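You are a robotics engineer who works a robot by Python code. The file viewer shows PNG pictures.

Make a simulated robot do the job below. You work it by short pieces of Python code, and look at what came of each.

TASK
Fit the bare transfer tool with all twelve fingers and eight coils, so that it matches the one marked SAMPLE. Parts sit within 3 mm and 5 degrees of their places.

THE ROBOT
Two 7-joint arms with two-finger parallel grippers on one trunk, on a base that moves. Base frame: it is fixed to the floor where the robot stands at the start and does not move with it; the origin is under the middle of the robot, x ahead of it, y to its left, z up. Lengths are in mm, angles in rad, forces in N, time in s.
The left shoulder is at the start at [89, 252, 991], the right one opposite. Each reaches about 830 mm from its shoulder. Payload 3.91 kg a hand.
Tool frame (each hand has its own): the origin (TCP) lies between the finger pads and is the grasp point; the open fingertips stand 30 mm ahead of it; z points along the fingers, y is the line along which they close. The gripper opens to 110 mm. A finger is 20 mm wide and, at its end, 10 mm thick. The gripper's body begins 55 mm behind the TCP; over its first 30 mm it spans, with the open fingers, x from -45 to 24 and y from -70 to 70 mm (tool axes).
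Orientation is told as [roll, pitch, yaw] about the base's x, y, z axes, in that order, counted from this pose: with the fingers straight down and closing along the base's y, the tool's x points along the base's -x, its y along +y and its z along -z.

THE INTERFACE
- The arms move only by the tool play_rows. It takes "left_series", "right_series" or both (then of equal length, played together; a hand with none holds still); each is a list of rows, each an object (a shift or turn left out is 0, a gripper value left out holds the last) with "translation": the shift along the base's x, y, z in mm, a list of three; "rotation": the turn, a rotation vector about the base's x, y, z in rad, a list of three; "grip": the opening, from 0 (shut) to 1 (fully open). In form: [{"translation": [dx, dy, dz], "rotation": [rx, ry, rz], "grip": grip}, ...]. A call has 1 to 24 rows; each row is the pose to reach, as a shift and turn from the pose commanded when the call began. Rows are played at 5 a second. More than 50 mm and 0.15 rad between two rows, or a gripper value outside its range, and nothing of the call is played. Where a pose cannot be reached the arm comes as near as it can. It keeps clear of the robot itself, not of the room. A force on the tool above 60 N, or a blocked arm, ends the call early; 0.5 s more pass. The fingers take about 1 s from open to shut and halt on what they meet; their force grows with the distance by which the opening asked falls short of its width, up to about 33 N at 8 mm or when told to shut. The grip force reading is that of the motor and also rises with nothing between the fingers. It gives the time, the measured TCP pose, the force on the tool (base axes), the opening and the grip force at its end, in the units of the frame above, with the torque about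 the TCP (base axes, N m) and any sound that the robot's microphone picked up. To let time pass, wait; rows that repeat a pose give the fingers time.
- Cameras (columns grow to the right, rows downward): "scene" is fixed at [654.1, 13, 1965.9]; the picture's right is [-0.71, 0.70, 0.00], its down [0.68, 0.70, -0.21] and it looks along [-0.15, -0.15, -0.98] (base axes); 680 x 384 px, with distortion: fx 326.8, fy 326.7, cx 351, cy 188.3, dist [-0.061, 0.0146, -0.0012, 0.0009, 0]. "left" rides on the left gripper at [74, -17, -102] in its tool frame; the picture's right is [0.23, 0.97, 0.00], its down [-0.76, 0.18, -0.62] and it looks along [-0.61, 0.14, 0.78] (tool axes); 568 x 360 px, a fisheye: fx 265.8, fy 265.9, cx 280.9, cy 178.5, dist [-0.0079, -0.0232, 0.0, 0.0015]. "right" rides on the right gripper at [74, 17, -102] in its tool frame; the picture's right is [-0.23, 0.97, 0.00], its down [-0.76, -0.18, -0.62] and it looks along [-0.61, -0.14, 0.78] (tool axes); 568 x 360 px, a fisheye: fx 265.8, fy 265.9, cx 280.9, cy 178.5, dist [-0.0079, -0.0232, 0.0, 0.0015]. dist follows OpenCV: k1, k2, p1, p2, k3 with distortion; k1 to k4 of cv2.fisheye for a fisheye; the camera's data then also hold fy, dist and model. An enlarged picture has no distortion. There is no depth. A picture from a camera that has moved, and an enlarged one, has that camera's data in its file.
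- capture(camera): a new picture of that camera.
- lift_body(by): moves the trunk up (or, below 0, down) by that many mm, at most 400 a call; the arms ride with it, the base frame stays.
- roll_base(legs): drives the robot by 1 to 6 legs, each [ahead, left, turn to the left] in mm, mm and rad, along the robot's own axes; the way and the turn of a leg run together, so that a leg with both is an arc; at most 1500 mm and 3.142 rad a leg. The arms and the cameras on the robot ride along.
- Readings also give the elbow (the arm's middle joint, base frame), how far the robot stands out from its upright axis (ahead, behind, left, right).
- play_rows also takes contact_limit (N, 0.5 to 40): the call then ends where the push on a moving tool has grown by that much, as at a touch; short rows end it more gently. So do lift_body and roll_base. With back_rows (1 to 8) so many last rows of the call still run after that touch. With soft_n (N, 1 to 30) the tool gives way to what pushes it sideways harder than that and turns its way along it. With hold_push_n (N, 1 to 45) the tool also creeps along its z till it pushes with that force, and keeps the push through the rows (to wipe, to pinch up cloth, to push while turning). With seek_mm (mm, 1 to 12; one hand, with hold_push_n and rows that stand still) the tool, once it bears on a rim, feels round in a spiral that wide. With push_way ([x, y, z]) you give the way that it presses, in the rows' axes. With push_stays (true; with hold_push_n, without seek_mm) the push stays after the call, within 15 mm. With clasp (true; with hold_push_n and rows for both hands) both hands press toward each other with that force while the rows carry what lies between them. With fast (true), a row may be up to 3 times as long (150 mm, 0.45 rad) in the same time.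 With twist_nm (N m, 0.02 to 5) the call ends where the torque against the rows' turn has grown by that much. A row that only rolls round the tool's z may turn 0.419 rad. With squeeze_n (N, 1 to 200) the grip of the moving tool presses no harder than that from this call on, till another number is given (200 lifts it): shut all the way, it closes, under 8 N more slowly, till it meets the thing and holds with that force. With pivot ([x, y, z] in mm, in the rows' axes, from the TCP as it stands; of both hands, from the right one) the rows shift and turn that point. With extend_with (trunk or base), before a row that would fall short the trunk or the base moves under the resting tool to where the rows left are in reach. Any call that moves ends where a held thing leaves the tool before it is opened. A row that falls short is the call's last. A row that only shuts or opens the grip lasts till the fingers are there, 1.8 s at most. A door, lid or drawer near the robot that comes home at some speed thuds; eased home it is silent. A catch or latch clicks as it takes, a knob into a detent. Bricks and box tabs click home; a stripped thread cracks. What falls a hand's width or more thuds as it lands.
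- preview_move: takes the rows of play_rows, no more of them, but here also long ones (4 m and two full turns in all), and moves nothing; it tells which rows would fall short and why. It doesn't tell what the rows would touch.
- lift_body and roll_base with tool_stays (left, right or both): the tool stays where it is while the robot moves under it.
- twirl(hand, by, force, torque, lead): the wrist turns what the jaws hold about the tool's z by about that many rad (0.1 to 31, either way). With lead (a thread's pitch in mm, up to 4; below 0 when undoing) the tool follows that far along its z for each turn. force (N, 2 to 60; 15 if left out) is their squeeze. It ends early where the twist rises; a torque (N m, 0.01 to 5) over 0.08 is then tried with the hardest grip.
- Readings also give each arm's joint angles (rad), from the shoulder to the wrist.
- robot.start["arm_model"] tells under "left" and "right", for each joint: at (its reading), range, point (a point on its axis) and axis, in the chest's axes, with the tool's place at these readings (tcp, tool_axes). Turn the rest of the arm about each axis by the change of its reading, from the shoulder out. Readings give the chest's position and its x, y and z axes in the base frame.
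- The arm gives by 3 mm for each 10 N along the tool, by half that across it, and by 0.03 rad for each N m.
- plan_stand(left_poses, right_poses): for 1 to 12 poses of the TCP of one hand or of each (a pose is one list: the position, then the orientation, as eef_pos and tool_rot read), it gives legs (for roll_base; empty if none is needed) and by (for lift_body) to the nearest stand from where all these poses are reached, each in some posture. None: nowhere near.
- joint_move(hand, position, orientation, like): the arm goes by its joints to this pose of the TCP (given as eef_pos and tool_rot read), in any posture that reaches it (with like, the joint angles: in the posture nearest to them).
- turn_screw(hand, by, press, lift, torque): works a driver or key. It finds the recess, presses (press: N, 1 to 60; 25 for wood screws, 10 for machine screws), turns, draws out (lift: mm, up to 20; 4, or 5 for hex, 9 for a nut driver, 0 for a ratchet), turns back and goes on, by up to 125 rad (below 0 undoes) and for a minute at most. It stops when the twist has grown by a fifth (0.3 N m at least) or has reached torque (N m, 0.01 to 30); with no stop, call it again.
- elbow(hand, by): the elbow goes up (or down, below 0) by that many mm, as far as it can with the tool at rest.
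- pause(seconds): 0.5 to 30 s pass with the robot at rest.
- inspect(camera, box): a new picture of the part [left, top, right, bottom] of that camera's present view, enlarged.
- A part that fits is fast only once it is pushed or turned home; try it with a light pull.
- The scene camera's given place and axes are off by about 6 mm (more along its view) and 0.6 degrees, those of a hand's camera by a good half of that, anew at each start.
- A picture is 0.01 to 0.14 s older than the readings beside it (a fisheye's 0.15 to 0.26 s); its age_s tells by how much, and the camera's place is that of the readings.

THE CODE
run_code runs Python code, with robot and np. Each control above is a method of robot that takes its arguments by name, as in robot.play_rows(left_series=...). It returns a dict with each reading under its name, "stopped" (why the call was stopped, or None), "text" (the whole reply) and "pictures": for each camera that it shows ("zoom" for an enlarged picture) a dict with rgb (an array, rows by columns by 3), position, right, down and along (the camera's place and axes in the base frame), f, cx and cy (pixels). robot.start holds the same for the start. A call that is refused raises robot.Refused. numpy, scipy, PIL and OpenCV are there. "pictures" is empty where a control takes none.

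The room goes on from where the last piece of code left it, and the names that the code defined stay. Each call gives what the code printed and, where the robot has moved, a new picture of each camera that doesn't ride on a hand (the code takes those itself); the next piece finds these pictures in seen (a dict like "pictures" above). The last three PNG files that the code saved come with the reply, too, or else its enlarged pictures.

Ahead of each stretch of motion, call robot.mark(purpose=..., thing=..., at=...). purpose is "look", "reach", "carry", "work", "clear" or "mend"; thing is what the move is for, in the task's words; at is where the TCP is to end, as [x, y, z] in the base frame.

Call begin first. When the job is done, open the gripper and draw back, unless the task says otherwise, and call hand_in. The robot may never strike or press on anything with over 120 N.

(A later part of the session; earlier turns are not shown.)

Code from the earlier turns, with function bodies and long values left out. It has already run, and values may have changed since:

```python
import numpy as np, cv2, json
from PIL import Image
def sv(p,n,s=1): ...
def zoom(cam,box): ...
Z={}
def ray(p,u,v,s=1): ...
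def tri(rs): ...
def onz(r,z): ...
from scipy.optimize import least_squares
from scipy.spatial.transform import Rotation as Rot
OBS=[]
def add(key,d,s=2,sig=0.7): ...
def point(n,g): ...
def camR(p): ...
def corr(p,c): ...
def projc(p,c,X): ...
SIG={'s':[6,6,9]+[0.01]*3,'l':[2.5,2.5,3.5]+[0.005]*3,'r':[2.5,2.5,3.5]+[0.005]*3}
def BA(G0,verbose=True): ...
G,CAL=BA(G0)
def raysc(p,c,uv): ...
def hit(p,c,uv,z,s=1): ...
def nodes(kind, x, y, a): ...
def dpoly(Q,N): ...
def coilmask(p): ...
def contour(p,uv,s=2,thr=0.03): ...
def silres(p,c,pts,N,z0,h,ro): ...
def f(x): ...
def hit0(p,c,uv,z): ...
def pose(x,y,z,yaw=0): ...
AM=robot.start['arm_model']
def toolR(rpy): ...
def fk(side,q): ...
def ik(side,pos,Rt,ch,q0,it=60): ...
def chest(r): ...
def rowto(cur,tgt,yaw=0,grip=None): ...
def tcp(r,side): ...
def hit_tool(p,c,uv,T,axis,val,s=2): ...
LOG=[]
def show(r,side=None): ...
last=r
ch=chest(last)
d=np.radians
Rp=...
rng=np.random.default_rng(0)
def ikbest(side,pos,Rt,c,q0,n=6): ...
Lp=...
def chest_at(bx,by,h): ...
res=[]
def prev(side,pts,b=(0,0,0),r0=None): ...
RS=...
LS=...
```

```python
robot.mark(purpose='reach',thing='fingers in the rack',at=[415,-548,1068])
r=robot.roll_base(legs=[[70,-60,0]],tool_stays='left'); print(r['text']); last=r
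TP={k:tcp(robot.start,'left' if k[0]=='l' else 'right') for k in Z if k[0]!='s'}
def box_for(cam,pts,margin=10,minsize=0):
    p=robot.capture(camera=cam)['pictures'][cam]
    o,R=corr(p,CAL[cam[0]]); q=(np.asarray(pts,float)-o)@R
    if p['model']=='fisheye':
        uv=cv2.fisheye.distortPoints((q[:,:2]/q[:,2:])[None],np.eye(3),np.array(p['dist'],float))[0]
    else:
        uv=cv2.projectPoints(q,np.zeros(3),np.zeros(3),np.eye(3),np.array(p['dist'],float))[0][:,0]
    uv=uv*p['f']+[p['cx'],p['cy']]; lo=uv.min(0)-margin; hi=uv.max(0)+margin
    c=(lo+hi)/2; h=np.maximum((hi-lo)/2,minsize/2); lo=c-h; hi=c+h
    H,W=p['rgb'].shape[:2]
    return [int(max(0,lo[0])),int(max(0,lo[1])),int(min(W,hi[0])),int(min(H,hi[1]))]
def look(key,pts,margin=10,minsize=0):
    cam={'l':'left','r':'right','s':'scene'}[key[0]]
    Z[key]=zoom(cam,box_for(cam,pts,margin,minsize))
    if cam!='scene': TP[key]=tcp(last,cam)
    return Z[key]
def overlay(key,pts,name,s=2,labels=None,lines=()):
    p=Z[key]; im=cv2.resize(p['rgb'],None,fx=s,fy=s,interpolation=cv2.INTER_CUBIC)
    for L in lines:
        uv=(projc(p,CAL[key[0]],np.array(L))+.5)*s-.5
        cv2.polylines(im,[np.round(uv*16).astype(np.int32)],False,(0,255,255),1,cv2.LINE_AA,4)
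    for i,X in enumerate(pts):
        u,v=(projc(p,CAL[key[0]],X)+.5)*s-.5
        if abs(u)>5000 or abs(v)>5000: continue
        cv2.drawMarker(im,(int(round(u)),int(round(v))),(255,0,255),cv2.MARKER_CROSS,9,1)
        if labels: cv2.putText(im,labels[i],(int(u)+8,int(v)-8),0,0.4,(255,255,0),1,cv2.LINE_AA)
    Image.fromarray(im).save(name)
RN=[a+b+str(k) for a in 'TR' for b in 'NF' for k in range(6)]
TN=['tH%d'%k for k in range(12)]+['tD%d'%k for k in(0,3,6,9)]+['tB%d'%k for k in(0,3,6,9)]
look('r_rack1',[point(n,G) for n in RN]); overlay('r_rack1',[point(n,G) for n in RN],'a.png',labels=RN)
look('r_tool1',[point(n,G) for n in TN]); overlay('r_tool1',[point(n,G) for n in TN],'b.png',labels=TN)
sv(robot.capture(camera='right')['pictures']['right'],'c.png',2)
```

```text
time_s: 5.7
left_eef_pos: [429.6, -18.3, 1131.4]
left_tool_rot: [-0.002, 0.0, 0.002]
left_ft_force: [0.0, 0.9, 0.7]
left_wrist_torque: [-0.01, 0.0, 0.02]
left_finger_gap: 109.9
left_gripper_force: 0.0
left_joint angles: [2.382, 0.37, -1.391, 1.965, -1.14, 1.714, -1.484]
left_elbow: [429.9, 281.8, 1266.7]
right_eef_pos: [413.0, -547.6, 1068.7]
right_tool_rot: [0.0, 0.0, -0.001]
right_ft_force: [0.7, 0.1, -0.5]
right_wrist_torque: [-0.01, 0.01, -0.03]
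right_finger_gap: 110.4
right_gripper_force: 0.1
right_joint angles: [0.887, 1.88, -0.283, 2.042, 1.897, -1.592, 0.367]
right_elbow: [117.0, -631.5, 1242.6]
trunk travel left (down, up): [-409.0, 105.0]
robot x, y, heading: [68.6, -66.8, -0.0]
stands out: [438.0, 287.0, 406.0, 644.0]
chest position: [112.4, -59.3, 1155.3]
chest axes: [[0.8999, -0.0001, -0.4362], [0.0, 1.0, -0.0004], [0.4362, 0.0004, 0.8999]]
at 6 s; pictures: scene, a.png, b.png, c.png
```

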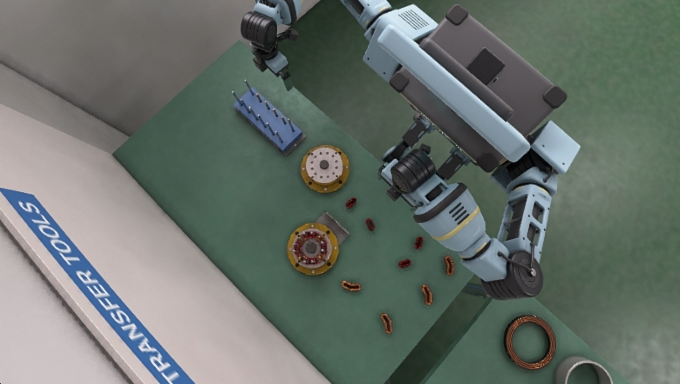

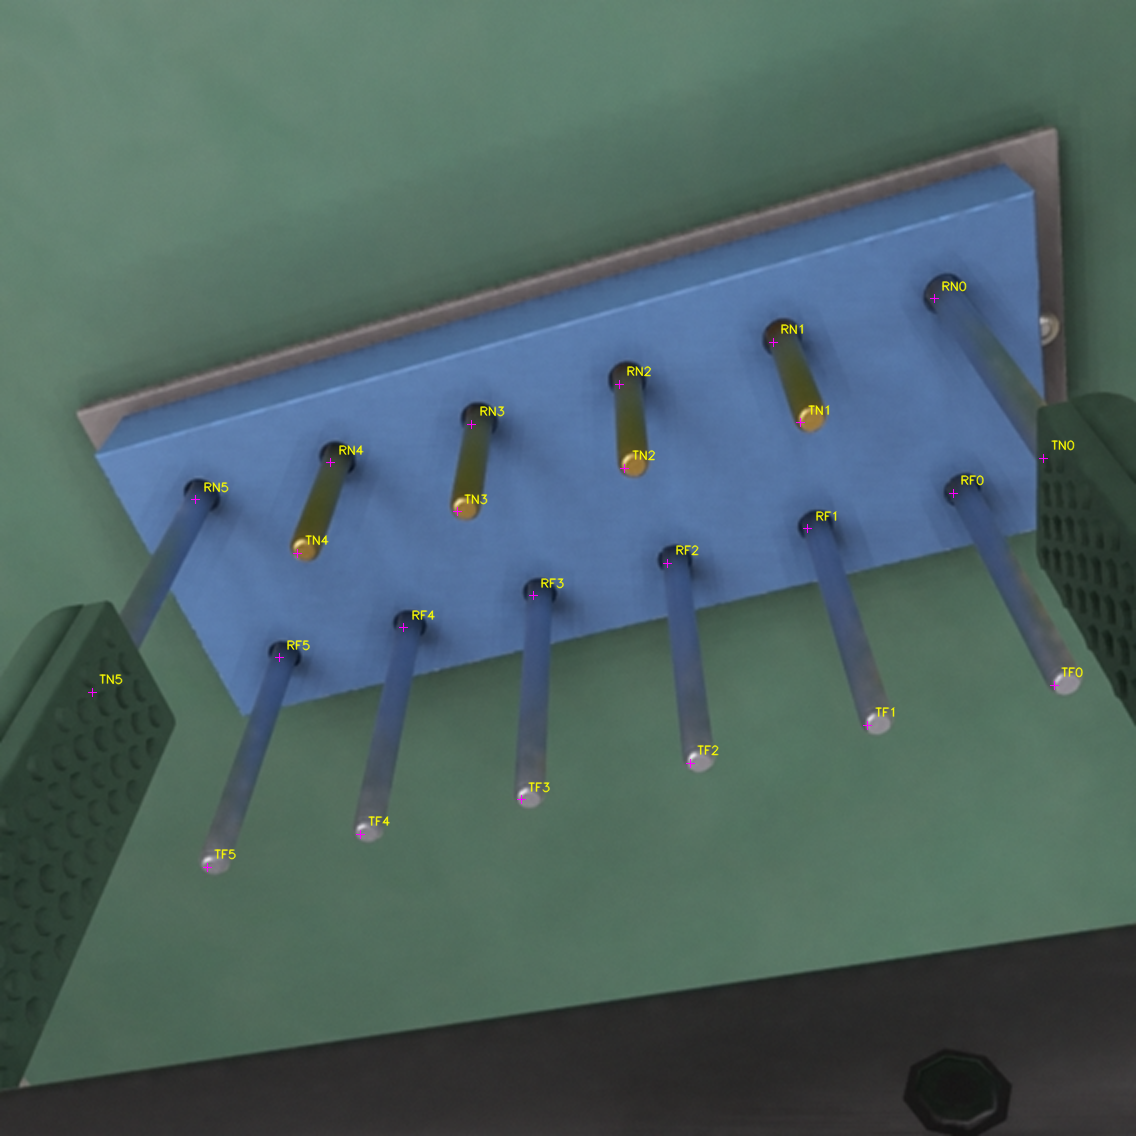

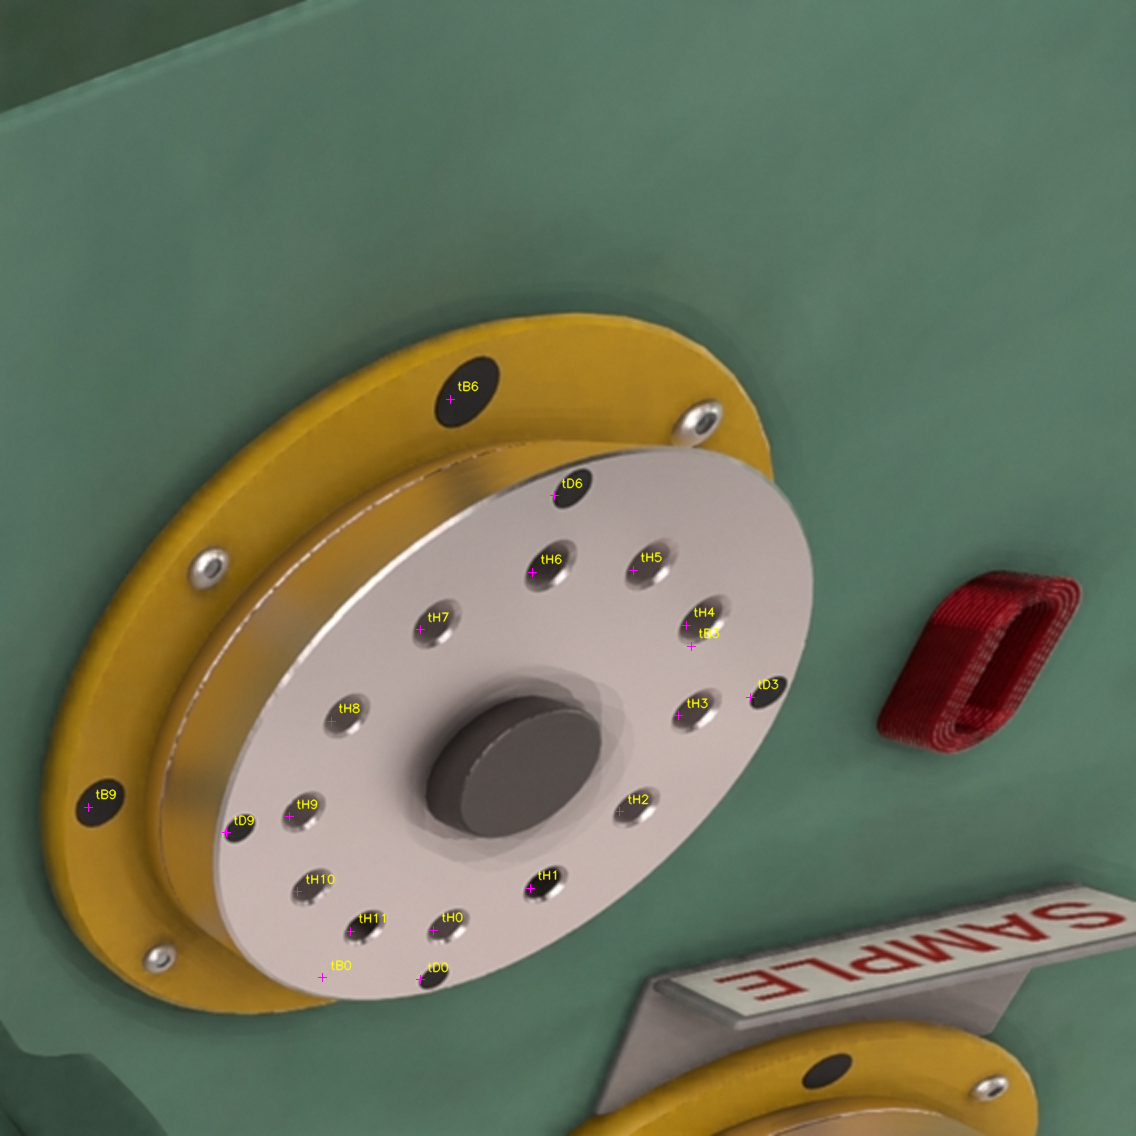

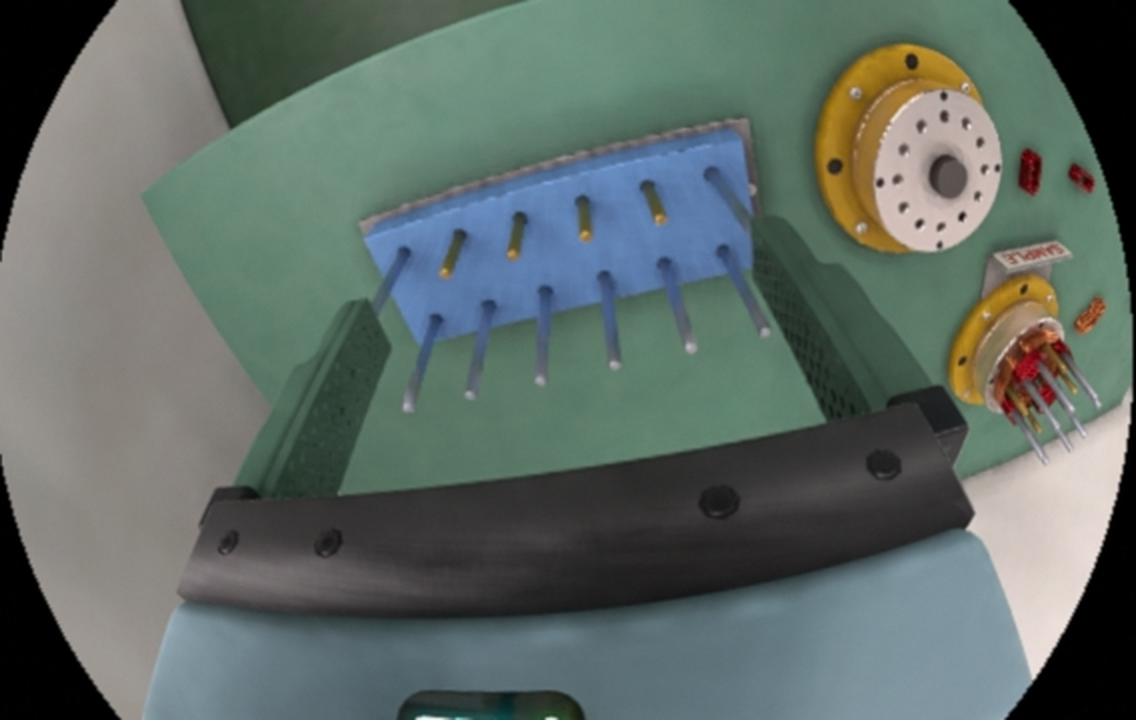

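```python
from scipy.ndimage import map_coordinates, gaussian_filter
STAND={k:0 for k in Z}; STAND.update(r_rack1=1,r_tool1=1); CUR=1
SOFF={0:np.zeros(3),1:np.zeros(3)}   # dx,dy,dtheta of each stand's readings relative to the working frame
POFF={}
def shot(key): return (key[0],)+tuple(np.round(Z[key]['position'],2))
def campose(key,cal=None,soff=None,poff=None):
    cal=cal or CAL; soff=soff or SOFF; poff=POFF if poff is None else poff
    p=Z[key]
    if '_R' not in p: p['_R']=camR(p)
    c=cal[key[0]]; o=np.array(p['position'],float)+p['_R']@c[:3]; R=p['_R']@cv2.Rodrigues(np.array(c[3:],float))[0]
    if key[0]!='s':
        e=poff.get(shot(key))
        if e is not None: o=o+e[:3]; R=cv2.Rodrigues(np.array(e[3:],float))[0]@R
        s=soff[STAND[key]]; Rz=cv2.Rodrigues(np.array([0,0,s[2]],float))[0]; o=Rz@o+[s[0],s[1],0]; R=Rz@R
    return o,R
def pj(key,X,cp=None):
    p=Z[key]; o,R=cp or campose(key); q=(np.asarray(X,float)-o)@R
    return np.stack([p['cx']+p['f']*q[...,0]/q[...,2],p['cy']+p['f']*q[...,1]/q[...,2]],-1)
def rays(key,uv,s=1):
    p=Z[key]; o,R=campose(key); uv=(np.atleast_2d(np.asarray(uv,float))+.5)/s-.5
    return o,np.c_[(uv[:,0]-p['cx'])/p['f'],(uv[:,1]-p['cy'])/p['f'],np.ones(len(uv))]@R.T
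def onplane(key,uv,z,s=1):
    o,dd=rays(key,uv,s); return o+dd*((z-o[2])/dd[:,2])[:,None]
def look(key,pts,margin=10,minsize=0):
    cam={'l':'left','r':'right','s':'scene'}[key[0]]
    Z[key]=zoom(cam,box_for(cam,pts,margin,minsize)); STAND[key]=CUR
    if cam!='scene': TP[key]=tcp(last,cam)
    return Z[key]
def rect(key,X,half,res=0.1):
    g=np.arange(-half,half+res/2,res); xx,yy=np.meshgrid(g,g)
    uv=pj(key,np.stack([X[0]+xx,X[1]+yy,np.full_like(xx,X[2])],-1)).astype(np.float32)
    return cv2.remap(Z[key]['rgb'],uv[...,0],uv[...,1],cv2.INTER_CUBIC).astype(np.float32),g
def findcirc(key,X,r,sign=0,search=4,res=0.1):
    # sign +1: darker inside, -1: brighter inside, 0: any edge
    im,g=rect(key,X,r+search+1.5,res); L=gaussian_filter(im.mean(2),0.15/res)
    gy,gx=np.gradient(L); A=np.linspace(0,2*np.pi,48,endpoint=False); n=len(g); m=int(round(search/res)); c0=n//2
    S=np.zeros((2*m+1,2*m+1))
    for a in A:
        gr=gx*np.cos(a)+gy*np.sin(a); gr=np.abs(gr) if sign==0 else np.maximum(sign*gr,0)
        M=np.float32([[1,0,c0-m+r/res*np.cos(a)],[0,1,c0-m+r/res*np.sin(a)]])
        S+=cv2.warpAffine(np.sqrt(gr).astype(np.float32),M,(2*m+1,2*m+1),flags=cv2.INTER_LINEAR|cv2.WARP_INVERSE_MAP)
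    S=gaussian_filter(S/48,1); j,i=np.unravel_index(S.argmax(),S.shape)
    return np.array([X[0]+g[c0-m+i],X[1]+g[c0-m+j],X[2]]),S.max()
for key,n,sg,rs in [('r_tool1','tD6',1,np.arange(3,4.3,.2)),('r_tool1','tB6',1,np.arange(6,7.6,.2)),('r_tool1','tH7',0,np.arange(3.6,6,.2)),('s_tool','tH7',0,np.arange(3.6,6,.2)),('r_rack1','TN2',-1,np.arange(2,4.3,.2)),('r_rack1','TF2',-1,np.arange(2,4.3,.2)),('r_rack1','RF2',1,np.arange(4,6,.2))]:
    print(key,n,[(round(r,1),round(findcirc(key,point(n,G),r,sg,5)[1],2)) for r in rs])
tiles=[cv2.resize(rect(k,point(n,G),10)[0],(300,300)) for k,n in [('r_tool1','tH7'),('s_tool','tH7'),('r_tool','tH7'),('r_rack1','TN2')]]
sv(np.clip(np.hstack(tiles),0,255).astype(np.uint8),'a.png')
```

```text
r_tool1 tD6 [(np.float64(3.0), np.float64(2.0)), (np.float64(3.2), np.float64(2.27)), (np.float64(3.4), np.float64(3.14)), (np.float64(3.6), np.float64(3.85)), (np.float64(3.8), np.float64(3.81)), (np.float64(4.0), np.float64(3.0)), (np.float64(4.2), np.float64(1.92))]
r_tool1 tB6 [(np.float64(6.0), np.float64(1.39)), (np.float64(6.2), np.float64(1.51)), (np.float64(6.4), np.float64(1.76)), (np.float64(6.6), np.float64(2.5)), (np.float64(6.8), np.float64(3.06)), (np.float64(7.0), np.float64(2.98)), (np.float64(7.2), np.float64(2.29)), (np.float64(7.4), np.float64(1.5))]
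r_tool1 tH7 [(np.float64(3.6), np.float64(1.96)), (np.float64(3.8), np.float64(2.21)), (np.float64(4.0), np.float64(2.4)), (np.float64(4.2), np.float64(2.62)), (np.float64(4.4), np.float64(2.55)), (np.float64(4.6), np.float64(2.28)), (np.float64(4.8), np.float64(2.16)), (np.float64(5.0), np.float64(2.4)), (np.float64(5.2), np.float64(2.54)), (np.float64(5.4), np.float64(2.33)), (np.float64(5.6), np.float64(1.8)), (np.float64(5.8), np.float64(1.52))]
s_tool tH7 [(np.float64(3.6), np.float64(1.83)), (np.float64(3.8), np.float64(1.86)), (np.float64(4.0), np.float64(1.95)), (np.float64(4.2), np.float64(2.05)), (np.float64(4.4), np.float64(2.25)), (np.float64(4.6), np.float64(2.45)), (np.float64(4.8), np.float64(2.51)), (np.float64(5.0), np.float64(2.93)), (np.float64(5.2), np.float64(3.25)), (np.float64(5.4), np.float64(3.08)), (np.float64(5.6), np.float64(2.42)), (np.float64(5.8), np.float64(2.01))]
r_rack1 TN2 [(np.float64(2.0), np.float64(1.67)), (np.float64(2.2), np.float64(1.61)), (np.float64(2.4), np.float64(1.68)), (np.float64(2.6), np.float64(1.9)), (np.float64(2.8), np.float64(2.22)), (np.float64(3.0), np.float64(2.14)), (np.float64(3.2), np.float64(1.62)), (np.float64(3.4), np.float64(1.29)), (np.float64(3.6), np.float64(1.14)), (np.float64(3.8), np.float64(1.05)), (np.float64(4.0), np.float64(0.99)), (np.float64(4.2), np.float64(0.95))]
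r_rack1 TF2 [(np.float64(2.0), np.float64(1.65)), (np.float64(2.2), np.float64(1.63)), (np.float64(2.4), np.float64(1.64)), (np.float64(2.6), np.float64(1.79)), (np.float64(2.8), np.float64(2.01)), (np.float64(3.0), np.float64(2.12)), (np.float64(3.2), np.float64(2.12)), (np.float64(3.4), np.float64(2.04)), (np.float64(3.6), np.float64(1.83)), (np.float64(3.8), np.float64(1.52)), (np.float64(4.0), np.float64(1.3)), (np.float64(4.2), np.float64(1.15))]
r_rack1 RF2 [(np.float64(4.0), np.float64(1.17)), (np.float64(4.2), np.float64(1.18)), (np.float64(4.4), np.float64(1.21)), (np.float64(4.6), np.float64(1.3)), (np.float64(4.8), np.float64(1.43)), (np.float64(5.0), np.float64(1.6)), (np.float64(5.2), np.float64(1.72)), (np.float64(5.4), np.float64(1.73)), (np.float64(5.6), np.float64(1.63)), (np.float64(5.8), np.float64(1.48))]
at 6 s; pictures: a.png
```

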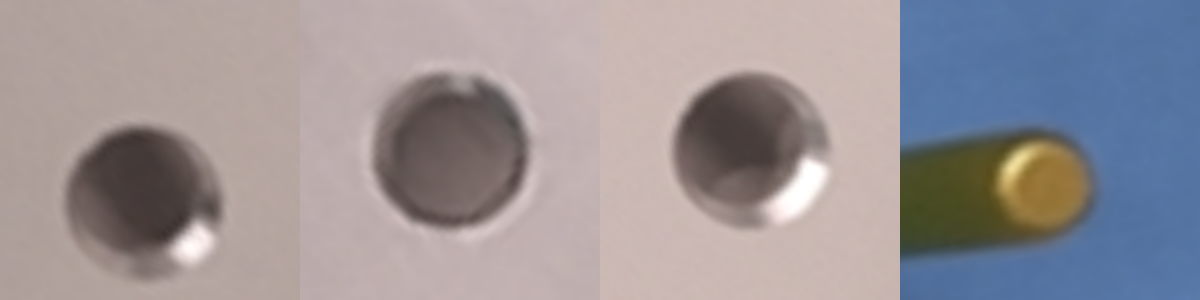

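```python
RAD={'H':(5.22,0),'D':(3.7,1),'B':(6.9,1),'P':(2.95,-1)}
def feat(key,n,search=4,X=None):
    X=point(n,G) if X is None else X
    r,sg=(2.95,-1) if n[0]=='T' else ((5.3,1) if n[0]=='R' else RAD[n[1]])
    Y,sc=findcirc(key,X,r,sg,search); return Y,sc
def autoadd(key,names,search=4,sig=0.5,minsc=1.4,pr=True):
    global OBS
    out=[]
    for n in names:
        X=point(n,G); uv=pj(key,X); H,W=Z[key]['rgb'].shape[:2]
        if not(10<uv[0]<W-10 and 10<uv[1]<H-10): continue
        Y,sc=feat(key,n,search); out.append((n,Y,sc,Y-X))
    if not out: return
    med=np.median([o[3] for o in out],0)
    for n,Y,sc,dv in out:
        ok=sc>minsc and np.linalg.norm(dv-med)<1.3
        if ok:
            OBS=[o for o in OBS if not(o[0]==key and o[1]==n)]; OBS.append((key,n,*pj(key,Y),sig))
        if pr: print(n,dv[:2],round(float(sc),1),'' if ok else 'REJ',end='; ')
    print('\n',key,'median',med)
for key in ['s_tool','l_tool','r_tool','s_samp','l_samp','r_samp','r_rack','s_rack']:
    autoadd(key,[o[1] for o in OBS if o[0]==key and o[1][0]!='R'],1.5,pr=False)
autoadd('r_tool1',[n for n in TN if n not in('tB0','tB3')],5)
autoadd('r_rack1',['TN1','TN2','TN3','TN4']+['TF%d'%k for k in range(6)]+[n for n in RN if n[0]=='R'],4)
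look('l_tool1',[point(n,G) for n in TN]); autoadd('l_tool1',[n for n in TN if n not in('tB0','tB9')],5)
SN=['sP%d'%k for k in range(12)]+['sD%d'%k for k in(0,3,6,9)]+['sB%d'%k for k in(0,3,6,9)]
look('r_samp1',[point(n,G) for n in SN],4); overlay('r_samp1',[point(n,G) for n in SN],'a.png',labels=SN)
Z['l_f1']=zoom('left',[85,85,205,205]); sv(Z['l_f1'],'b.png',2); Z['l_f2']=zoom('left',[345,130,465,250]); sv(Z['l_f2'],'c.png',2)
for k in('l_f1','l_f2'): STAND[k]=1; TP[k]=tcp(last,'left')
```

```text
s_tool median [ 0.   -0.02  0.  ]

 l_tool median [ 0.2  -0.22  0.  ]

 r_tool median [0.18 0.   0.  ]

 s_samp median [-0.15 -0.1   0.  ]

 l_samp median [ 0.1 -0.   0. ]

 r_samp median [-1.15  0.12  0.  ]

 r_rack median [ 0.15 -0.15  0.  ]

 s_rack median [-0.15 -0.25  0.  ]
tH0 [-0.02  3.68] 2.5 ; tH1 [0.08 3.88] 2.7 ; tH2 [-0.02  3.88] 2.4 ; tH3 [-0.12  3.88] 2.5 ; tH4 [-0.22  3.88] 2.5 ; tH5 [-0.32  3.78] 2.4 ; tH6 [-0.32  3.78] 2.9 ; tH7 [-0.42  3.68] 2.5 ; tH8 [-0.42  3.48] 2.5 ; tH9 [-0.32  3.48] 2.6 ; tH10 [-0.22  3.58] 2.5 ; tH11 [-0.02  3.68] 2.6 ; tD0 [0.1 3.7] 3.7 ; tD3 [-0.1  4. ] 4.0 ; tD6 [-0.5  3.6] 3.9 ; tD9 [-0.3  3.4] 3.9 ; tB6 [-0.5  3.5] 3.1 ; tB9 [-0.4  3.2] 2.7 ; 
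 r_tool1 median [-0.26  3.68  0.  ]
TN1 [-0.45  2.45] 2.0 ; TN2 [-0.55  2.35] 2.2 ; TN3 [-0.65  2.25] 2.0 ; TN4 [-0.85  2.25] 1.8 ; TF0 [0.05 2.75] 2.1 ; TF1 [0.05 2.45] 2.2 ; TF2 [0.05 2.25] 2.1 ; TF3 [-0.05  1.95] 2.1 ; TF4 [-0.05  1.65] 1.8 ; TF5 [-0.35  1.65] 1.6 ; RN0 [-0.7  2.5] 1.7 ; RN1 [-0.7  2.5] 1.8 ; RN2 [-0.8  2.5] 1.9 ; RN3 [-0.7  2.5] 1.8 ; RN4 [-0.7  2.4] 1.9 ; RN5 [-0.8  2.4] 1.9 ; RF0 [-0.7  2.5] 1.6 ; RF1 [-0.6  2.5] 1.7 ; RF2 [-0.6  2.4] 1.7 ; RF3 [-0.6  2.4] 1.7 ; RF4 [-0.7  2.4] 1.7 ; RF5 [-0.8  2.4] 1.7 ; 
 r_rack1 median [-0.63  2.4   0.  ]
tH0 [-0.42  0.38] 1.9 ; tH1 [-0.42  0.38] 2.2 ; tH2 [-0.42  0.48] 2.0 ; tH3 [-0.52  0.48] 2.0 ; tH4 [-0.62  0.58] 2.2 ; tH5 [-0.72  0.58] 2.2 ; tH6 [-0.72  0.48] 2.3 ; tH7 [-0.82  0.38] 2.0 ; tH8 [-0.82  0.28] 1.9 ; tH9 [-0.72  0.18] 1.8 ; tH10 [-0.62  0.18] 1.8 ; tH11 [-0.52  0.28] 2.0 ; tD0 [-0.4  0.4] 3.2 ; tD3 [-0.5  0.7] 3.5 ; tD6 [-0.9  0.6] 3.9 ; tD9 [-0.8  0.3] 3.3 ; tB3 [-0.5  0.9] 2.3 ; tB6 [-1.   0.8] 2.9 ; 
 l_tool1 median [-0.62  0.44  0.  ]
at 6 s; pictures: a.png, b.png, c.png
```

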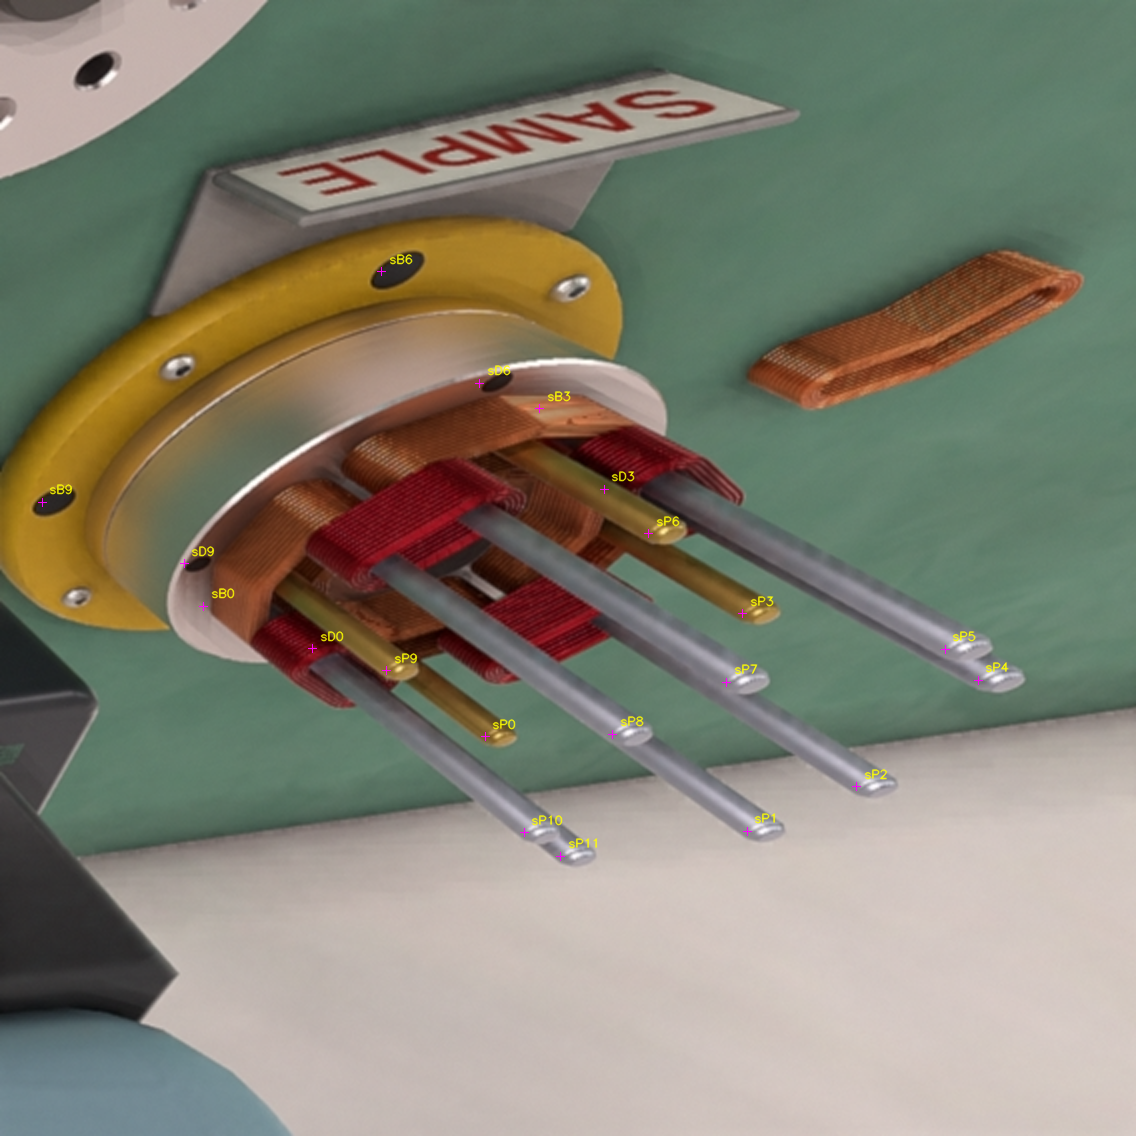

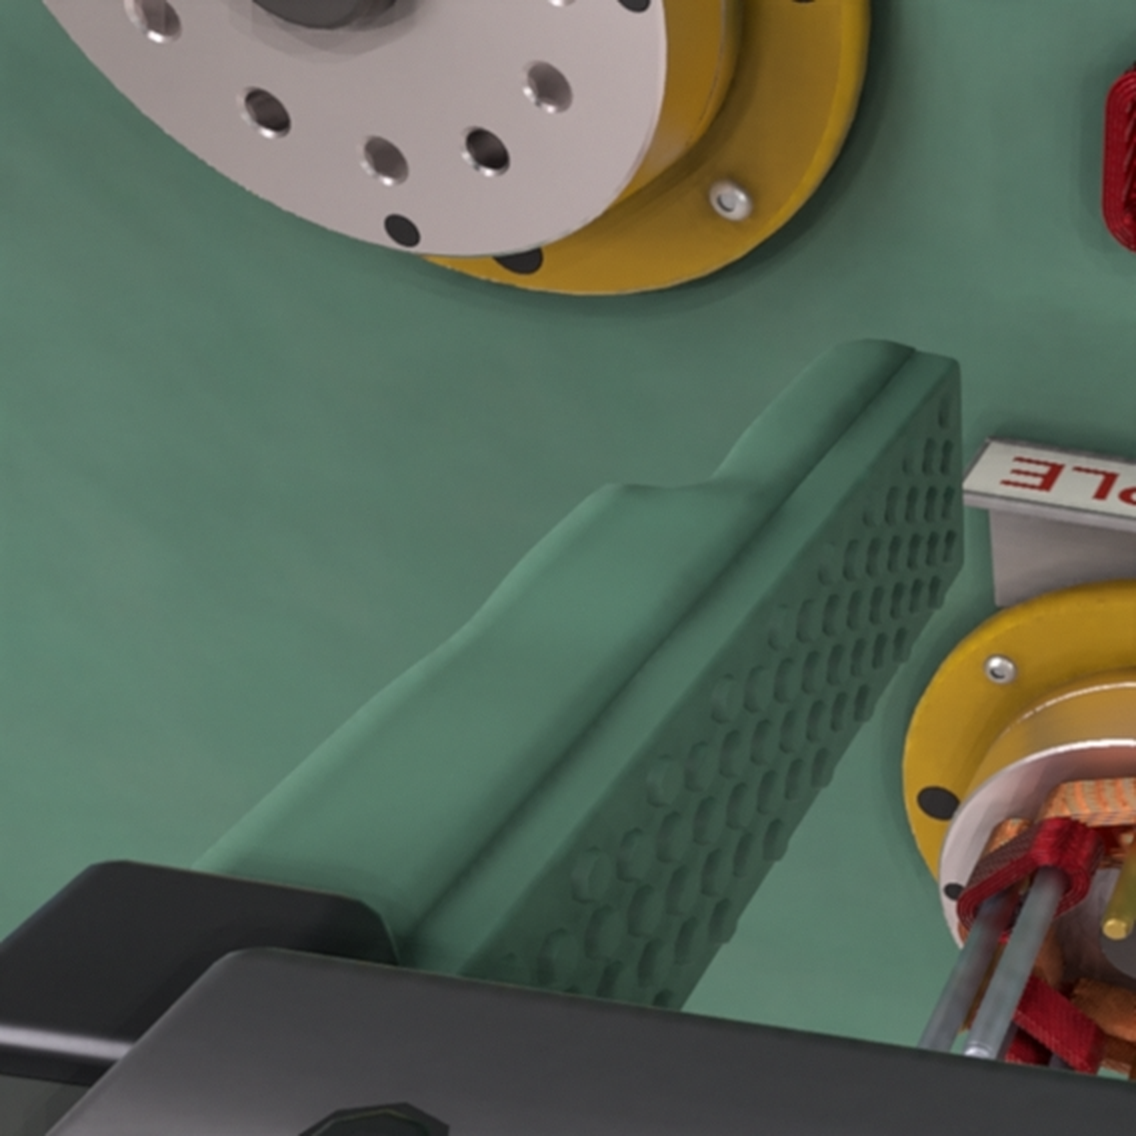

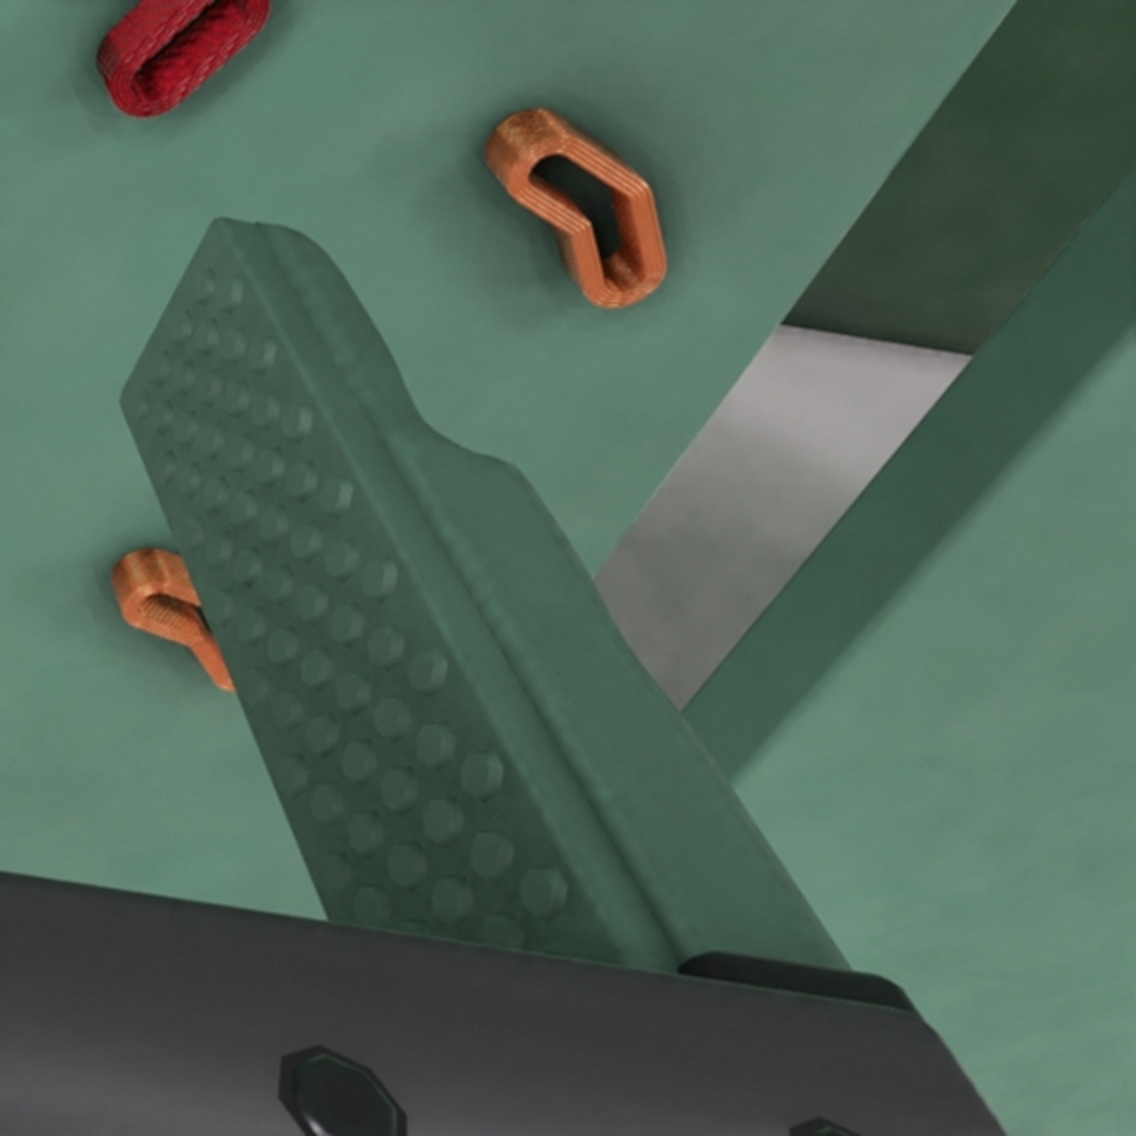

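```python
add('r_f1',{'gn-':(930,208),'gf-':(1016,366)},sig=1.5); add('r_f2',{'gn+':(76,282),'gf+':(76,460)},sig=1.5)
add('l_f1',{'gn-':(959,361),'gf-':(964,567)},sig=1.5); add('l_f2',{'gn+':(217,216),'gf+':(119,400)},sig=1.5)
autoadd('r_samp1',['sB6','sB9'],9,sig=1.0,pr=False)
add('r_samp1',dict(sP6=(667,533),sP3=(761,613),sP9=(401,671),sP0=(501,738),sP7=(748,683),sP8=(632,735),sP2=(877,787),sP1=(766,831),sP5=(969,648),sP4=(1003,681),sD6=(497,383)),sig=1.0)
OBS=[o for o in OBS if not(o[0]=='r_samp' and o[1][1]=='P')]
add('r_samp',dict(sP6=(510,557),sP3=(597,612),sP9=(324,650),sP0=(414,698),sP5=(706,663),sP4=(739,683),sP7=(544,686),sP8=(466,720),sP2=(671,755),sP1=(594,786),sP10=(417,786),sP11=(453,802)),sig=1.0)
G.update(gx=10,gy=55,gz=30)
PRI={'gx':(10,0.7),'gy':(55,0.7),'gz':(30,1.5)}
MOUNT={}
for k in('r_f1','l_f1'):
    T=TP[k]; MOUNT[k[0]]=(T[1].T@(Z[k]['position']-T[0]),T[1].T@camR(Z[k]))
print(MOUNT['l'][0],MOUNT['r'][0])
def gpoint(n,g): return np.array([g['gx']*(1 if n[1]=='n' else -1),g['gy']*(1 if n[2]=='+' else -1),g['gz']])
def camtool(c,cal=None):
    cal=cal or CAL; o,R=MOUNT[c]; return o+R@cal[c][:3],R@cv2.Rodrigues(np.array(cal[c][3:],float))[0]
EXTRA=[]
PSIG=np.array([0.35]*3+[0.0007]*3); SSIG=np.array([2,2,0.002])
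def BA(verbose=True):
    global G,CAL,SOFF,POFF
    names=list(G); keys=sorted({o[0] for o in OBS}); shots=sorted({shot(k) for k in keys if k[0]!='s'}); stands=[s for s in SOFF if s!=REF]
    by={k:[o for o in OBS if o[0]==k] for k in keys}
    UV={k:np.array([o[2:4] for o in by[k]]) for k in keys}; SG={k:np.array([o[4] for o in by[k]])[:,None] for k in keys}
    def un(x):
        i=len(names); g=dict(zip(names,x[:i])); c={k:x[i+6*j:i+6*j+6] for j,k in enumerate('slr')}; i+=18
        so={REF:np.zeros(3)}; so.update({s:x[i+3*j:i+3*j+3] for j,s in enumerate(stands)}); i+=3*len(stands)
        return g,c,so,{s:x[i+6*j:i+6*j+6] for j,s in enumerate(shots)}
    def f(x):
        g,c,so,po=un(x); r=[]; cache={}
        for k in keys:
            if by[k][0][1][0]=='g': X=[gpoint(o[1],g) for o in by[k]]; cp=camtool(k[0],c)
            else:
                for o in by[k]:
                    if o[1] not in cache: cache[o[1]]=point(o[1],g)
                X=[cache[o[1]] for o in by[k]]; cp=campose(k,c,so,po)
            r.append(((pj(k,X,cp)-UV[k])/SG[k]).ravel())
        for k in 'slr': r.append(c[k]/SIG[k])
        for s in stands: r.append(so[s]/SSIG)
        for s in shots: r.append(po[s]/PSIG)
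        r.append(np.array([(g[n]-m)/s for n,(m,s) in PRI.items()]))
        for e in EXTRA: r.append(np.atleast_1d(e(g,c)))
        return np.concatenate(r)
    x0=np.concatenate([[G[n] for n in names],CAL['s'],CAL['l'],CAL['r']]+[SOFF[s] for s in stands]+[POFF.get(s,np.zeros(6)) for s in shots])
    s=least_squares(f,x0,x_scale='jac',loss='soft_l1',f_scale=2,max_nfev=30)
    G,CAL,SOFF,POFF=un(s.x); sd=np.sqrt(np.diag(np.linalg.pinv(s.jac.T@s.jac)))
    if verbose:
        print('rms',np.sqrt(np.mean(s.fun**2)))
        print(' '.join('%s=%.3f(%.2f)'%(n,G[n],e) for n,e in zip(names,sd)))
        for k in CAL: print(k,CAL[k][:3],CAL[k][3:]*1000)
        print('stands',{k:(v*[1,1,1000]).round(2).tolist() for k,v in SOFF.items()})
        for k,v in POFF.items(): print('  ',k[0],np.array(k[1:]),v[:3],v[3:]*1000)
        i=0
        for k in keys:
            for o in by[k]:
                if np.hypot(*s.fun[i:i+2])>3: print(o[:2],s.fun[i:i+2])
                i+=2
REF=1
BA()
```

```text
r_samp1 median [0.85 4.5  0.  ]
[  74.04  -18.96 -101.76] [  73.82   16.43 -100.8 ]
rms 0.40320070839390576
tx=478.487(1.01) ty=-276.859(0.35) tth=0.047(0.00) ztop=853.986(1.88) rH=44.932(0.06) rD=60.392(0.09) rB=77.851(0.12) zB=813.990(1.91) sx=709.867(1.27) sy=-96.228(0.57) sth=0.047(0.00) zPl=952.837(1.82) zPs=907.932(1.85) rx=466.692(1.00) ry=-457.354(0.40) rth=0.046(0.00) rp=43.908(0.07) rw=59.909(0.13) zR=836.562(1.90) zTl=935.571(1.82) zTs=890.276(1.86) gx=9.698(0.15) gy=55.533(0.61) gz=29.036(1.36)
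s [ 5.76  1.23 -2.17] [ 8.54 10.25  1.5 ]
l [3.67 0.07 2.27] [-4.99 -0.7   2.15]
r [ 2.6 -1.9  1.9] [ 2.54 -1.85 -4.  ]
stands {1: [0.0, 0.0, 0.0], 0: [-0.86, 2.33, -0.82]}
   l [ 355.6  -37.2 1233.2] [-0.04  0.04 -0.34] [0.45 0.26 0.26]
   l [ 357.4  -38.4 1231.8] [-0.16 -0.07  0.58] [-0.31 -0.29 -0.56]
   r [ 271.2 -471.7 1169.7] [0.13 0.13 0.28] [ 0.72 -0.32  0.16]
   r [ 339.3 -530.2 1170.1] [ 0.08 -0.12 -0.49] [-0.71  0.3  -0.24]
at 6 s; pictures: none, as the robot has not moved
```

```python
GRIP={'left':1.0,'right':1.0}
YAW={'left':0.0,'right':0.0}
def curyaw(side):
    y=last[side+'_tool_rot'][2]; return y+2*np.pi*np.round((YAW[side]-y)/(2*np.pi))
def plan(side,wps,v=190,a=420,blend=35,wmax=0.68,tilt=None):
    # wps: (x,y,z,yaw,grip); rounded corners, eased speed
    p0,Rc=tcp(last,side); W=np.array([[*p0,curyaw(side),GRIP[side]]]+[list(w) for w in wps],float)
    k=v/wmax; S=np.array([1,1,1,k,0])
    L=[np.linalg.norm((W[i+1]-W[i])*S) for i in range(len(W)-1)]
    pts=[W[0]]; bl=np.broadcast_to(blend,len(W)-2)
    for i in range(1,len(W)-1):
        b1=min(bl[i-1],L[i-1]*(0.5 if i>1 else 0.9)); b2=min(bl[i-1],L[i]*(0.5 if i<len(W)-2 else 0.9))
        A=W[i]+(W[i-1]-W[i])*b1/max(L[i-1],1e-6); B=W[i]+(W[i+1]-W[i])*b2/max(L[i],1e-6)
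        for t in np.linspace(0,1,12): pts.append((1-t)**2*A+2*t*(1-t)*W[i]+t*t*B)
    pts.append(W[-1]); pts=np.array(pts)
    s=np.r_[0,np.cumsum(np.linalg.norm(np.diff(pts,axis=0)*S,axis=1)+1e-6)]; D=s[-1]
    ta=min(v/a,np.sqrt(D/a)); vp=a*ta; T=2*ta+(D-vp*ta)/vp; n=max(1,int(np.ceil(T/0.2)))
    tt=np.arange(1,n+1)/n*T
    ss=np.where(tt<ta,.5*a*tt**2,np.where(tt>T-ta,D-.5*a*(T-tt)**2,.5*a*ta**2+vp*(tt-ta)))
    Q=np.stack([np.interp(ss,s,pts[:,j]) for j in range(5)],1)
    return Q
def torows(side,Q,level=True):
    p0,Rc=tcp(last,side); y0=curyaw(side); rows=[]
    E=Rot.from_matrix(toolR([0,0,y0])@Rc.T).as_rotvec() if level else np.zeros(3)
    for i,q in enumerate(Q):
        Rr=Rot.from_euler('z',q[3]-y0)*Rot.from_rotvec(E*min(1,(i+1)/min(4,len(Q))))
        rows.append(dict(translation=[float(t) for t in q[:3]-p0],rotation=[float(t) for t in Rr.as_rotvec()],grip=float(np.clip(q[4],0,1))))
    return rows
def play(side,rows,**kw):
    global last
    last=robot.play_rows(**{side+'_series':rows},**kw); LOG.append(last)
    if 'grip' in rows[-1]: GRIP[side]=rows[-1]['grip']
    extra=[l for l in last['text'].split('\n') if not any(l.startswith(t) for t in('time_s','left_','right_','trunk','robot x','stands','chest'))]
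    print('  t',last['time_s'],side,last[side+'_eef_pos'],last[side+'_tool_rot'],'F',last[side+'_ft_force'],'M',last[side+'_wrist_torque'],'gap',last[side+'_finger_gap'],'gf',last[side+'_gripper_force'],'STOP:'+str(last['stopped']) if last['stopped'] else '',extra or '')
    return last
def go(side,wps,purpose=None,thing=None,check=True,level=True,pk={},**kw):
    Q=plan(side,wps,**pk); assert len(Q)<=24,len(Q)
    rows=torows(side,Q,level)
    if check:
        t=robot.preview_move(**{side+'_series':rows})['text']
        if 'every row is in reach' not in t: raise RuntimeError(t)
    if purpose: robot.mark(purpose=purpose,thing=thing,at=[float(x) for x in wps[-1][:3]])
    r=play(side,rows,**kw); YAW[side]=wps[-1][3]; return r
X=point('TN2',G); print(X)
go('right',[(X[0],X[1],X[2]+55,0.0,0.24)],'reach','brass finger in the rack')
look('r_rack2',[point(n,G) for n in RN if n[2] in '01234']); overlay_=overlay
def overlay(key,pts,name,s=2,labels=None,lines=()):
    p=Z[key]; im=cv2.resize(p['rgb'],None,fx=s,fy=s,interpolation=cv2.INTER_CUBIC)
    for L in lines:
        uv=(pj(key,np.array(L))+.5)*s-.5
        cv2.polylines(im,[np.round(uv*16).astype(np.int32)],False,(0,255,255),1,cv2.LINE_AA,4)
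    for i,X in enumerate(pts):
        u,v=(pj(key,X)+.5)*s-.5
        if abs(u)>5000 or abs(v)>5000: continue
        cv2.drawMarker(im,(int(round(u)),int(round(v))),(255,0,255),cv2.MARKER_CROSS,9,1)
        if labels: cv2.putText(im,labels[i],(int(u)+14,int(v)-14),0,0.4,(255,255,0),1,cv2.LINE_AA)
    Image.fromarray(im).save(name)
overlay('r_rack2',[point(n,G) for n in RN],'a.png',labels=RN)
look('r_tool2',[point(n,G) for n in TN],4); overlay('r_tool2',[point(n,G) for n in TN],'b.png',labels=TN)
```

```text
[ 470.75 -545.08  890.28]
  t 7.2 right [471.9, -546.3, 945.8] [0.0, -0.002, -0.001] F [-0.9, 0.3, -1.0] M [0.0, 0.02, 0.03] gap 25.8 gf 0.0  ["right joints allow a turn about the tool's z of: [2.618, -3.316]"]
at 7 s; pictures: scene, a.png, b.png
```

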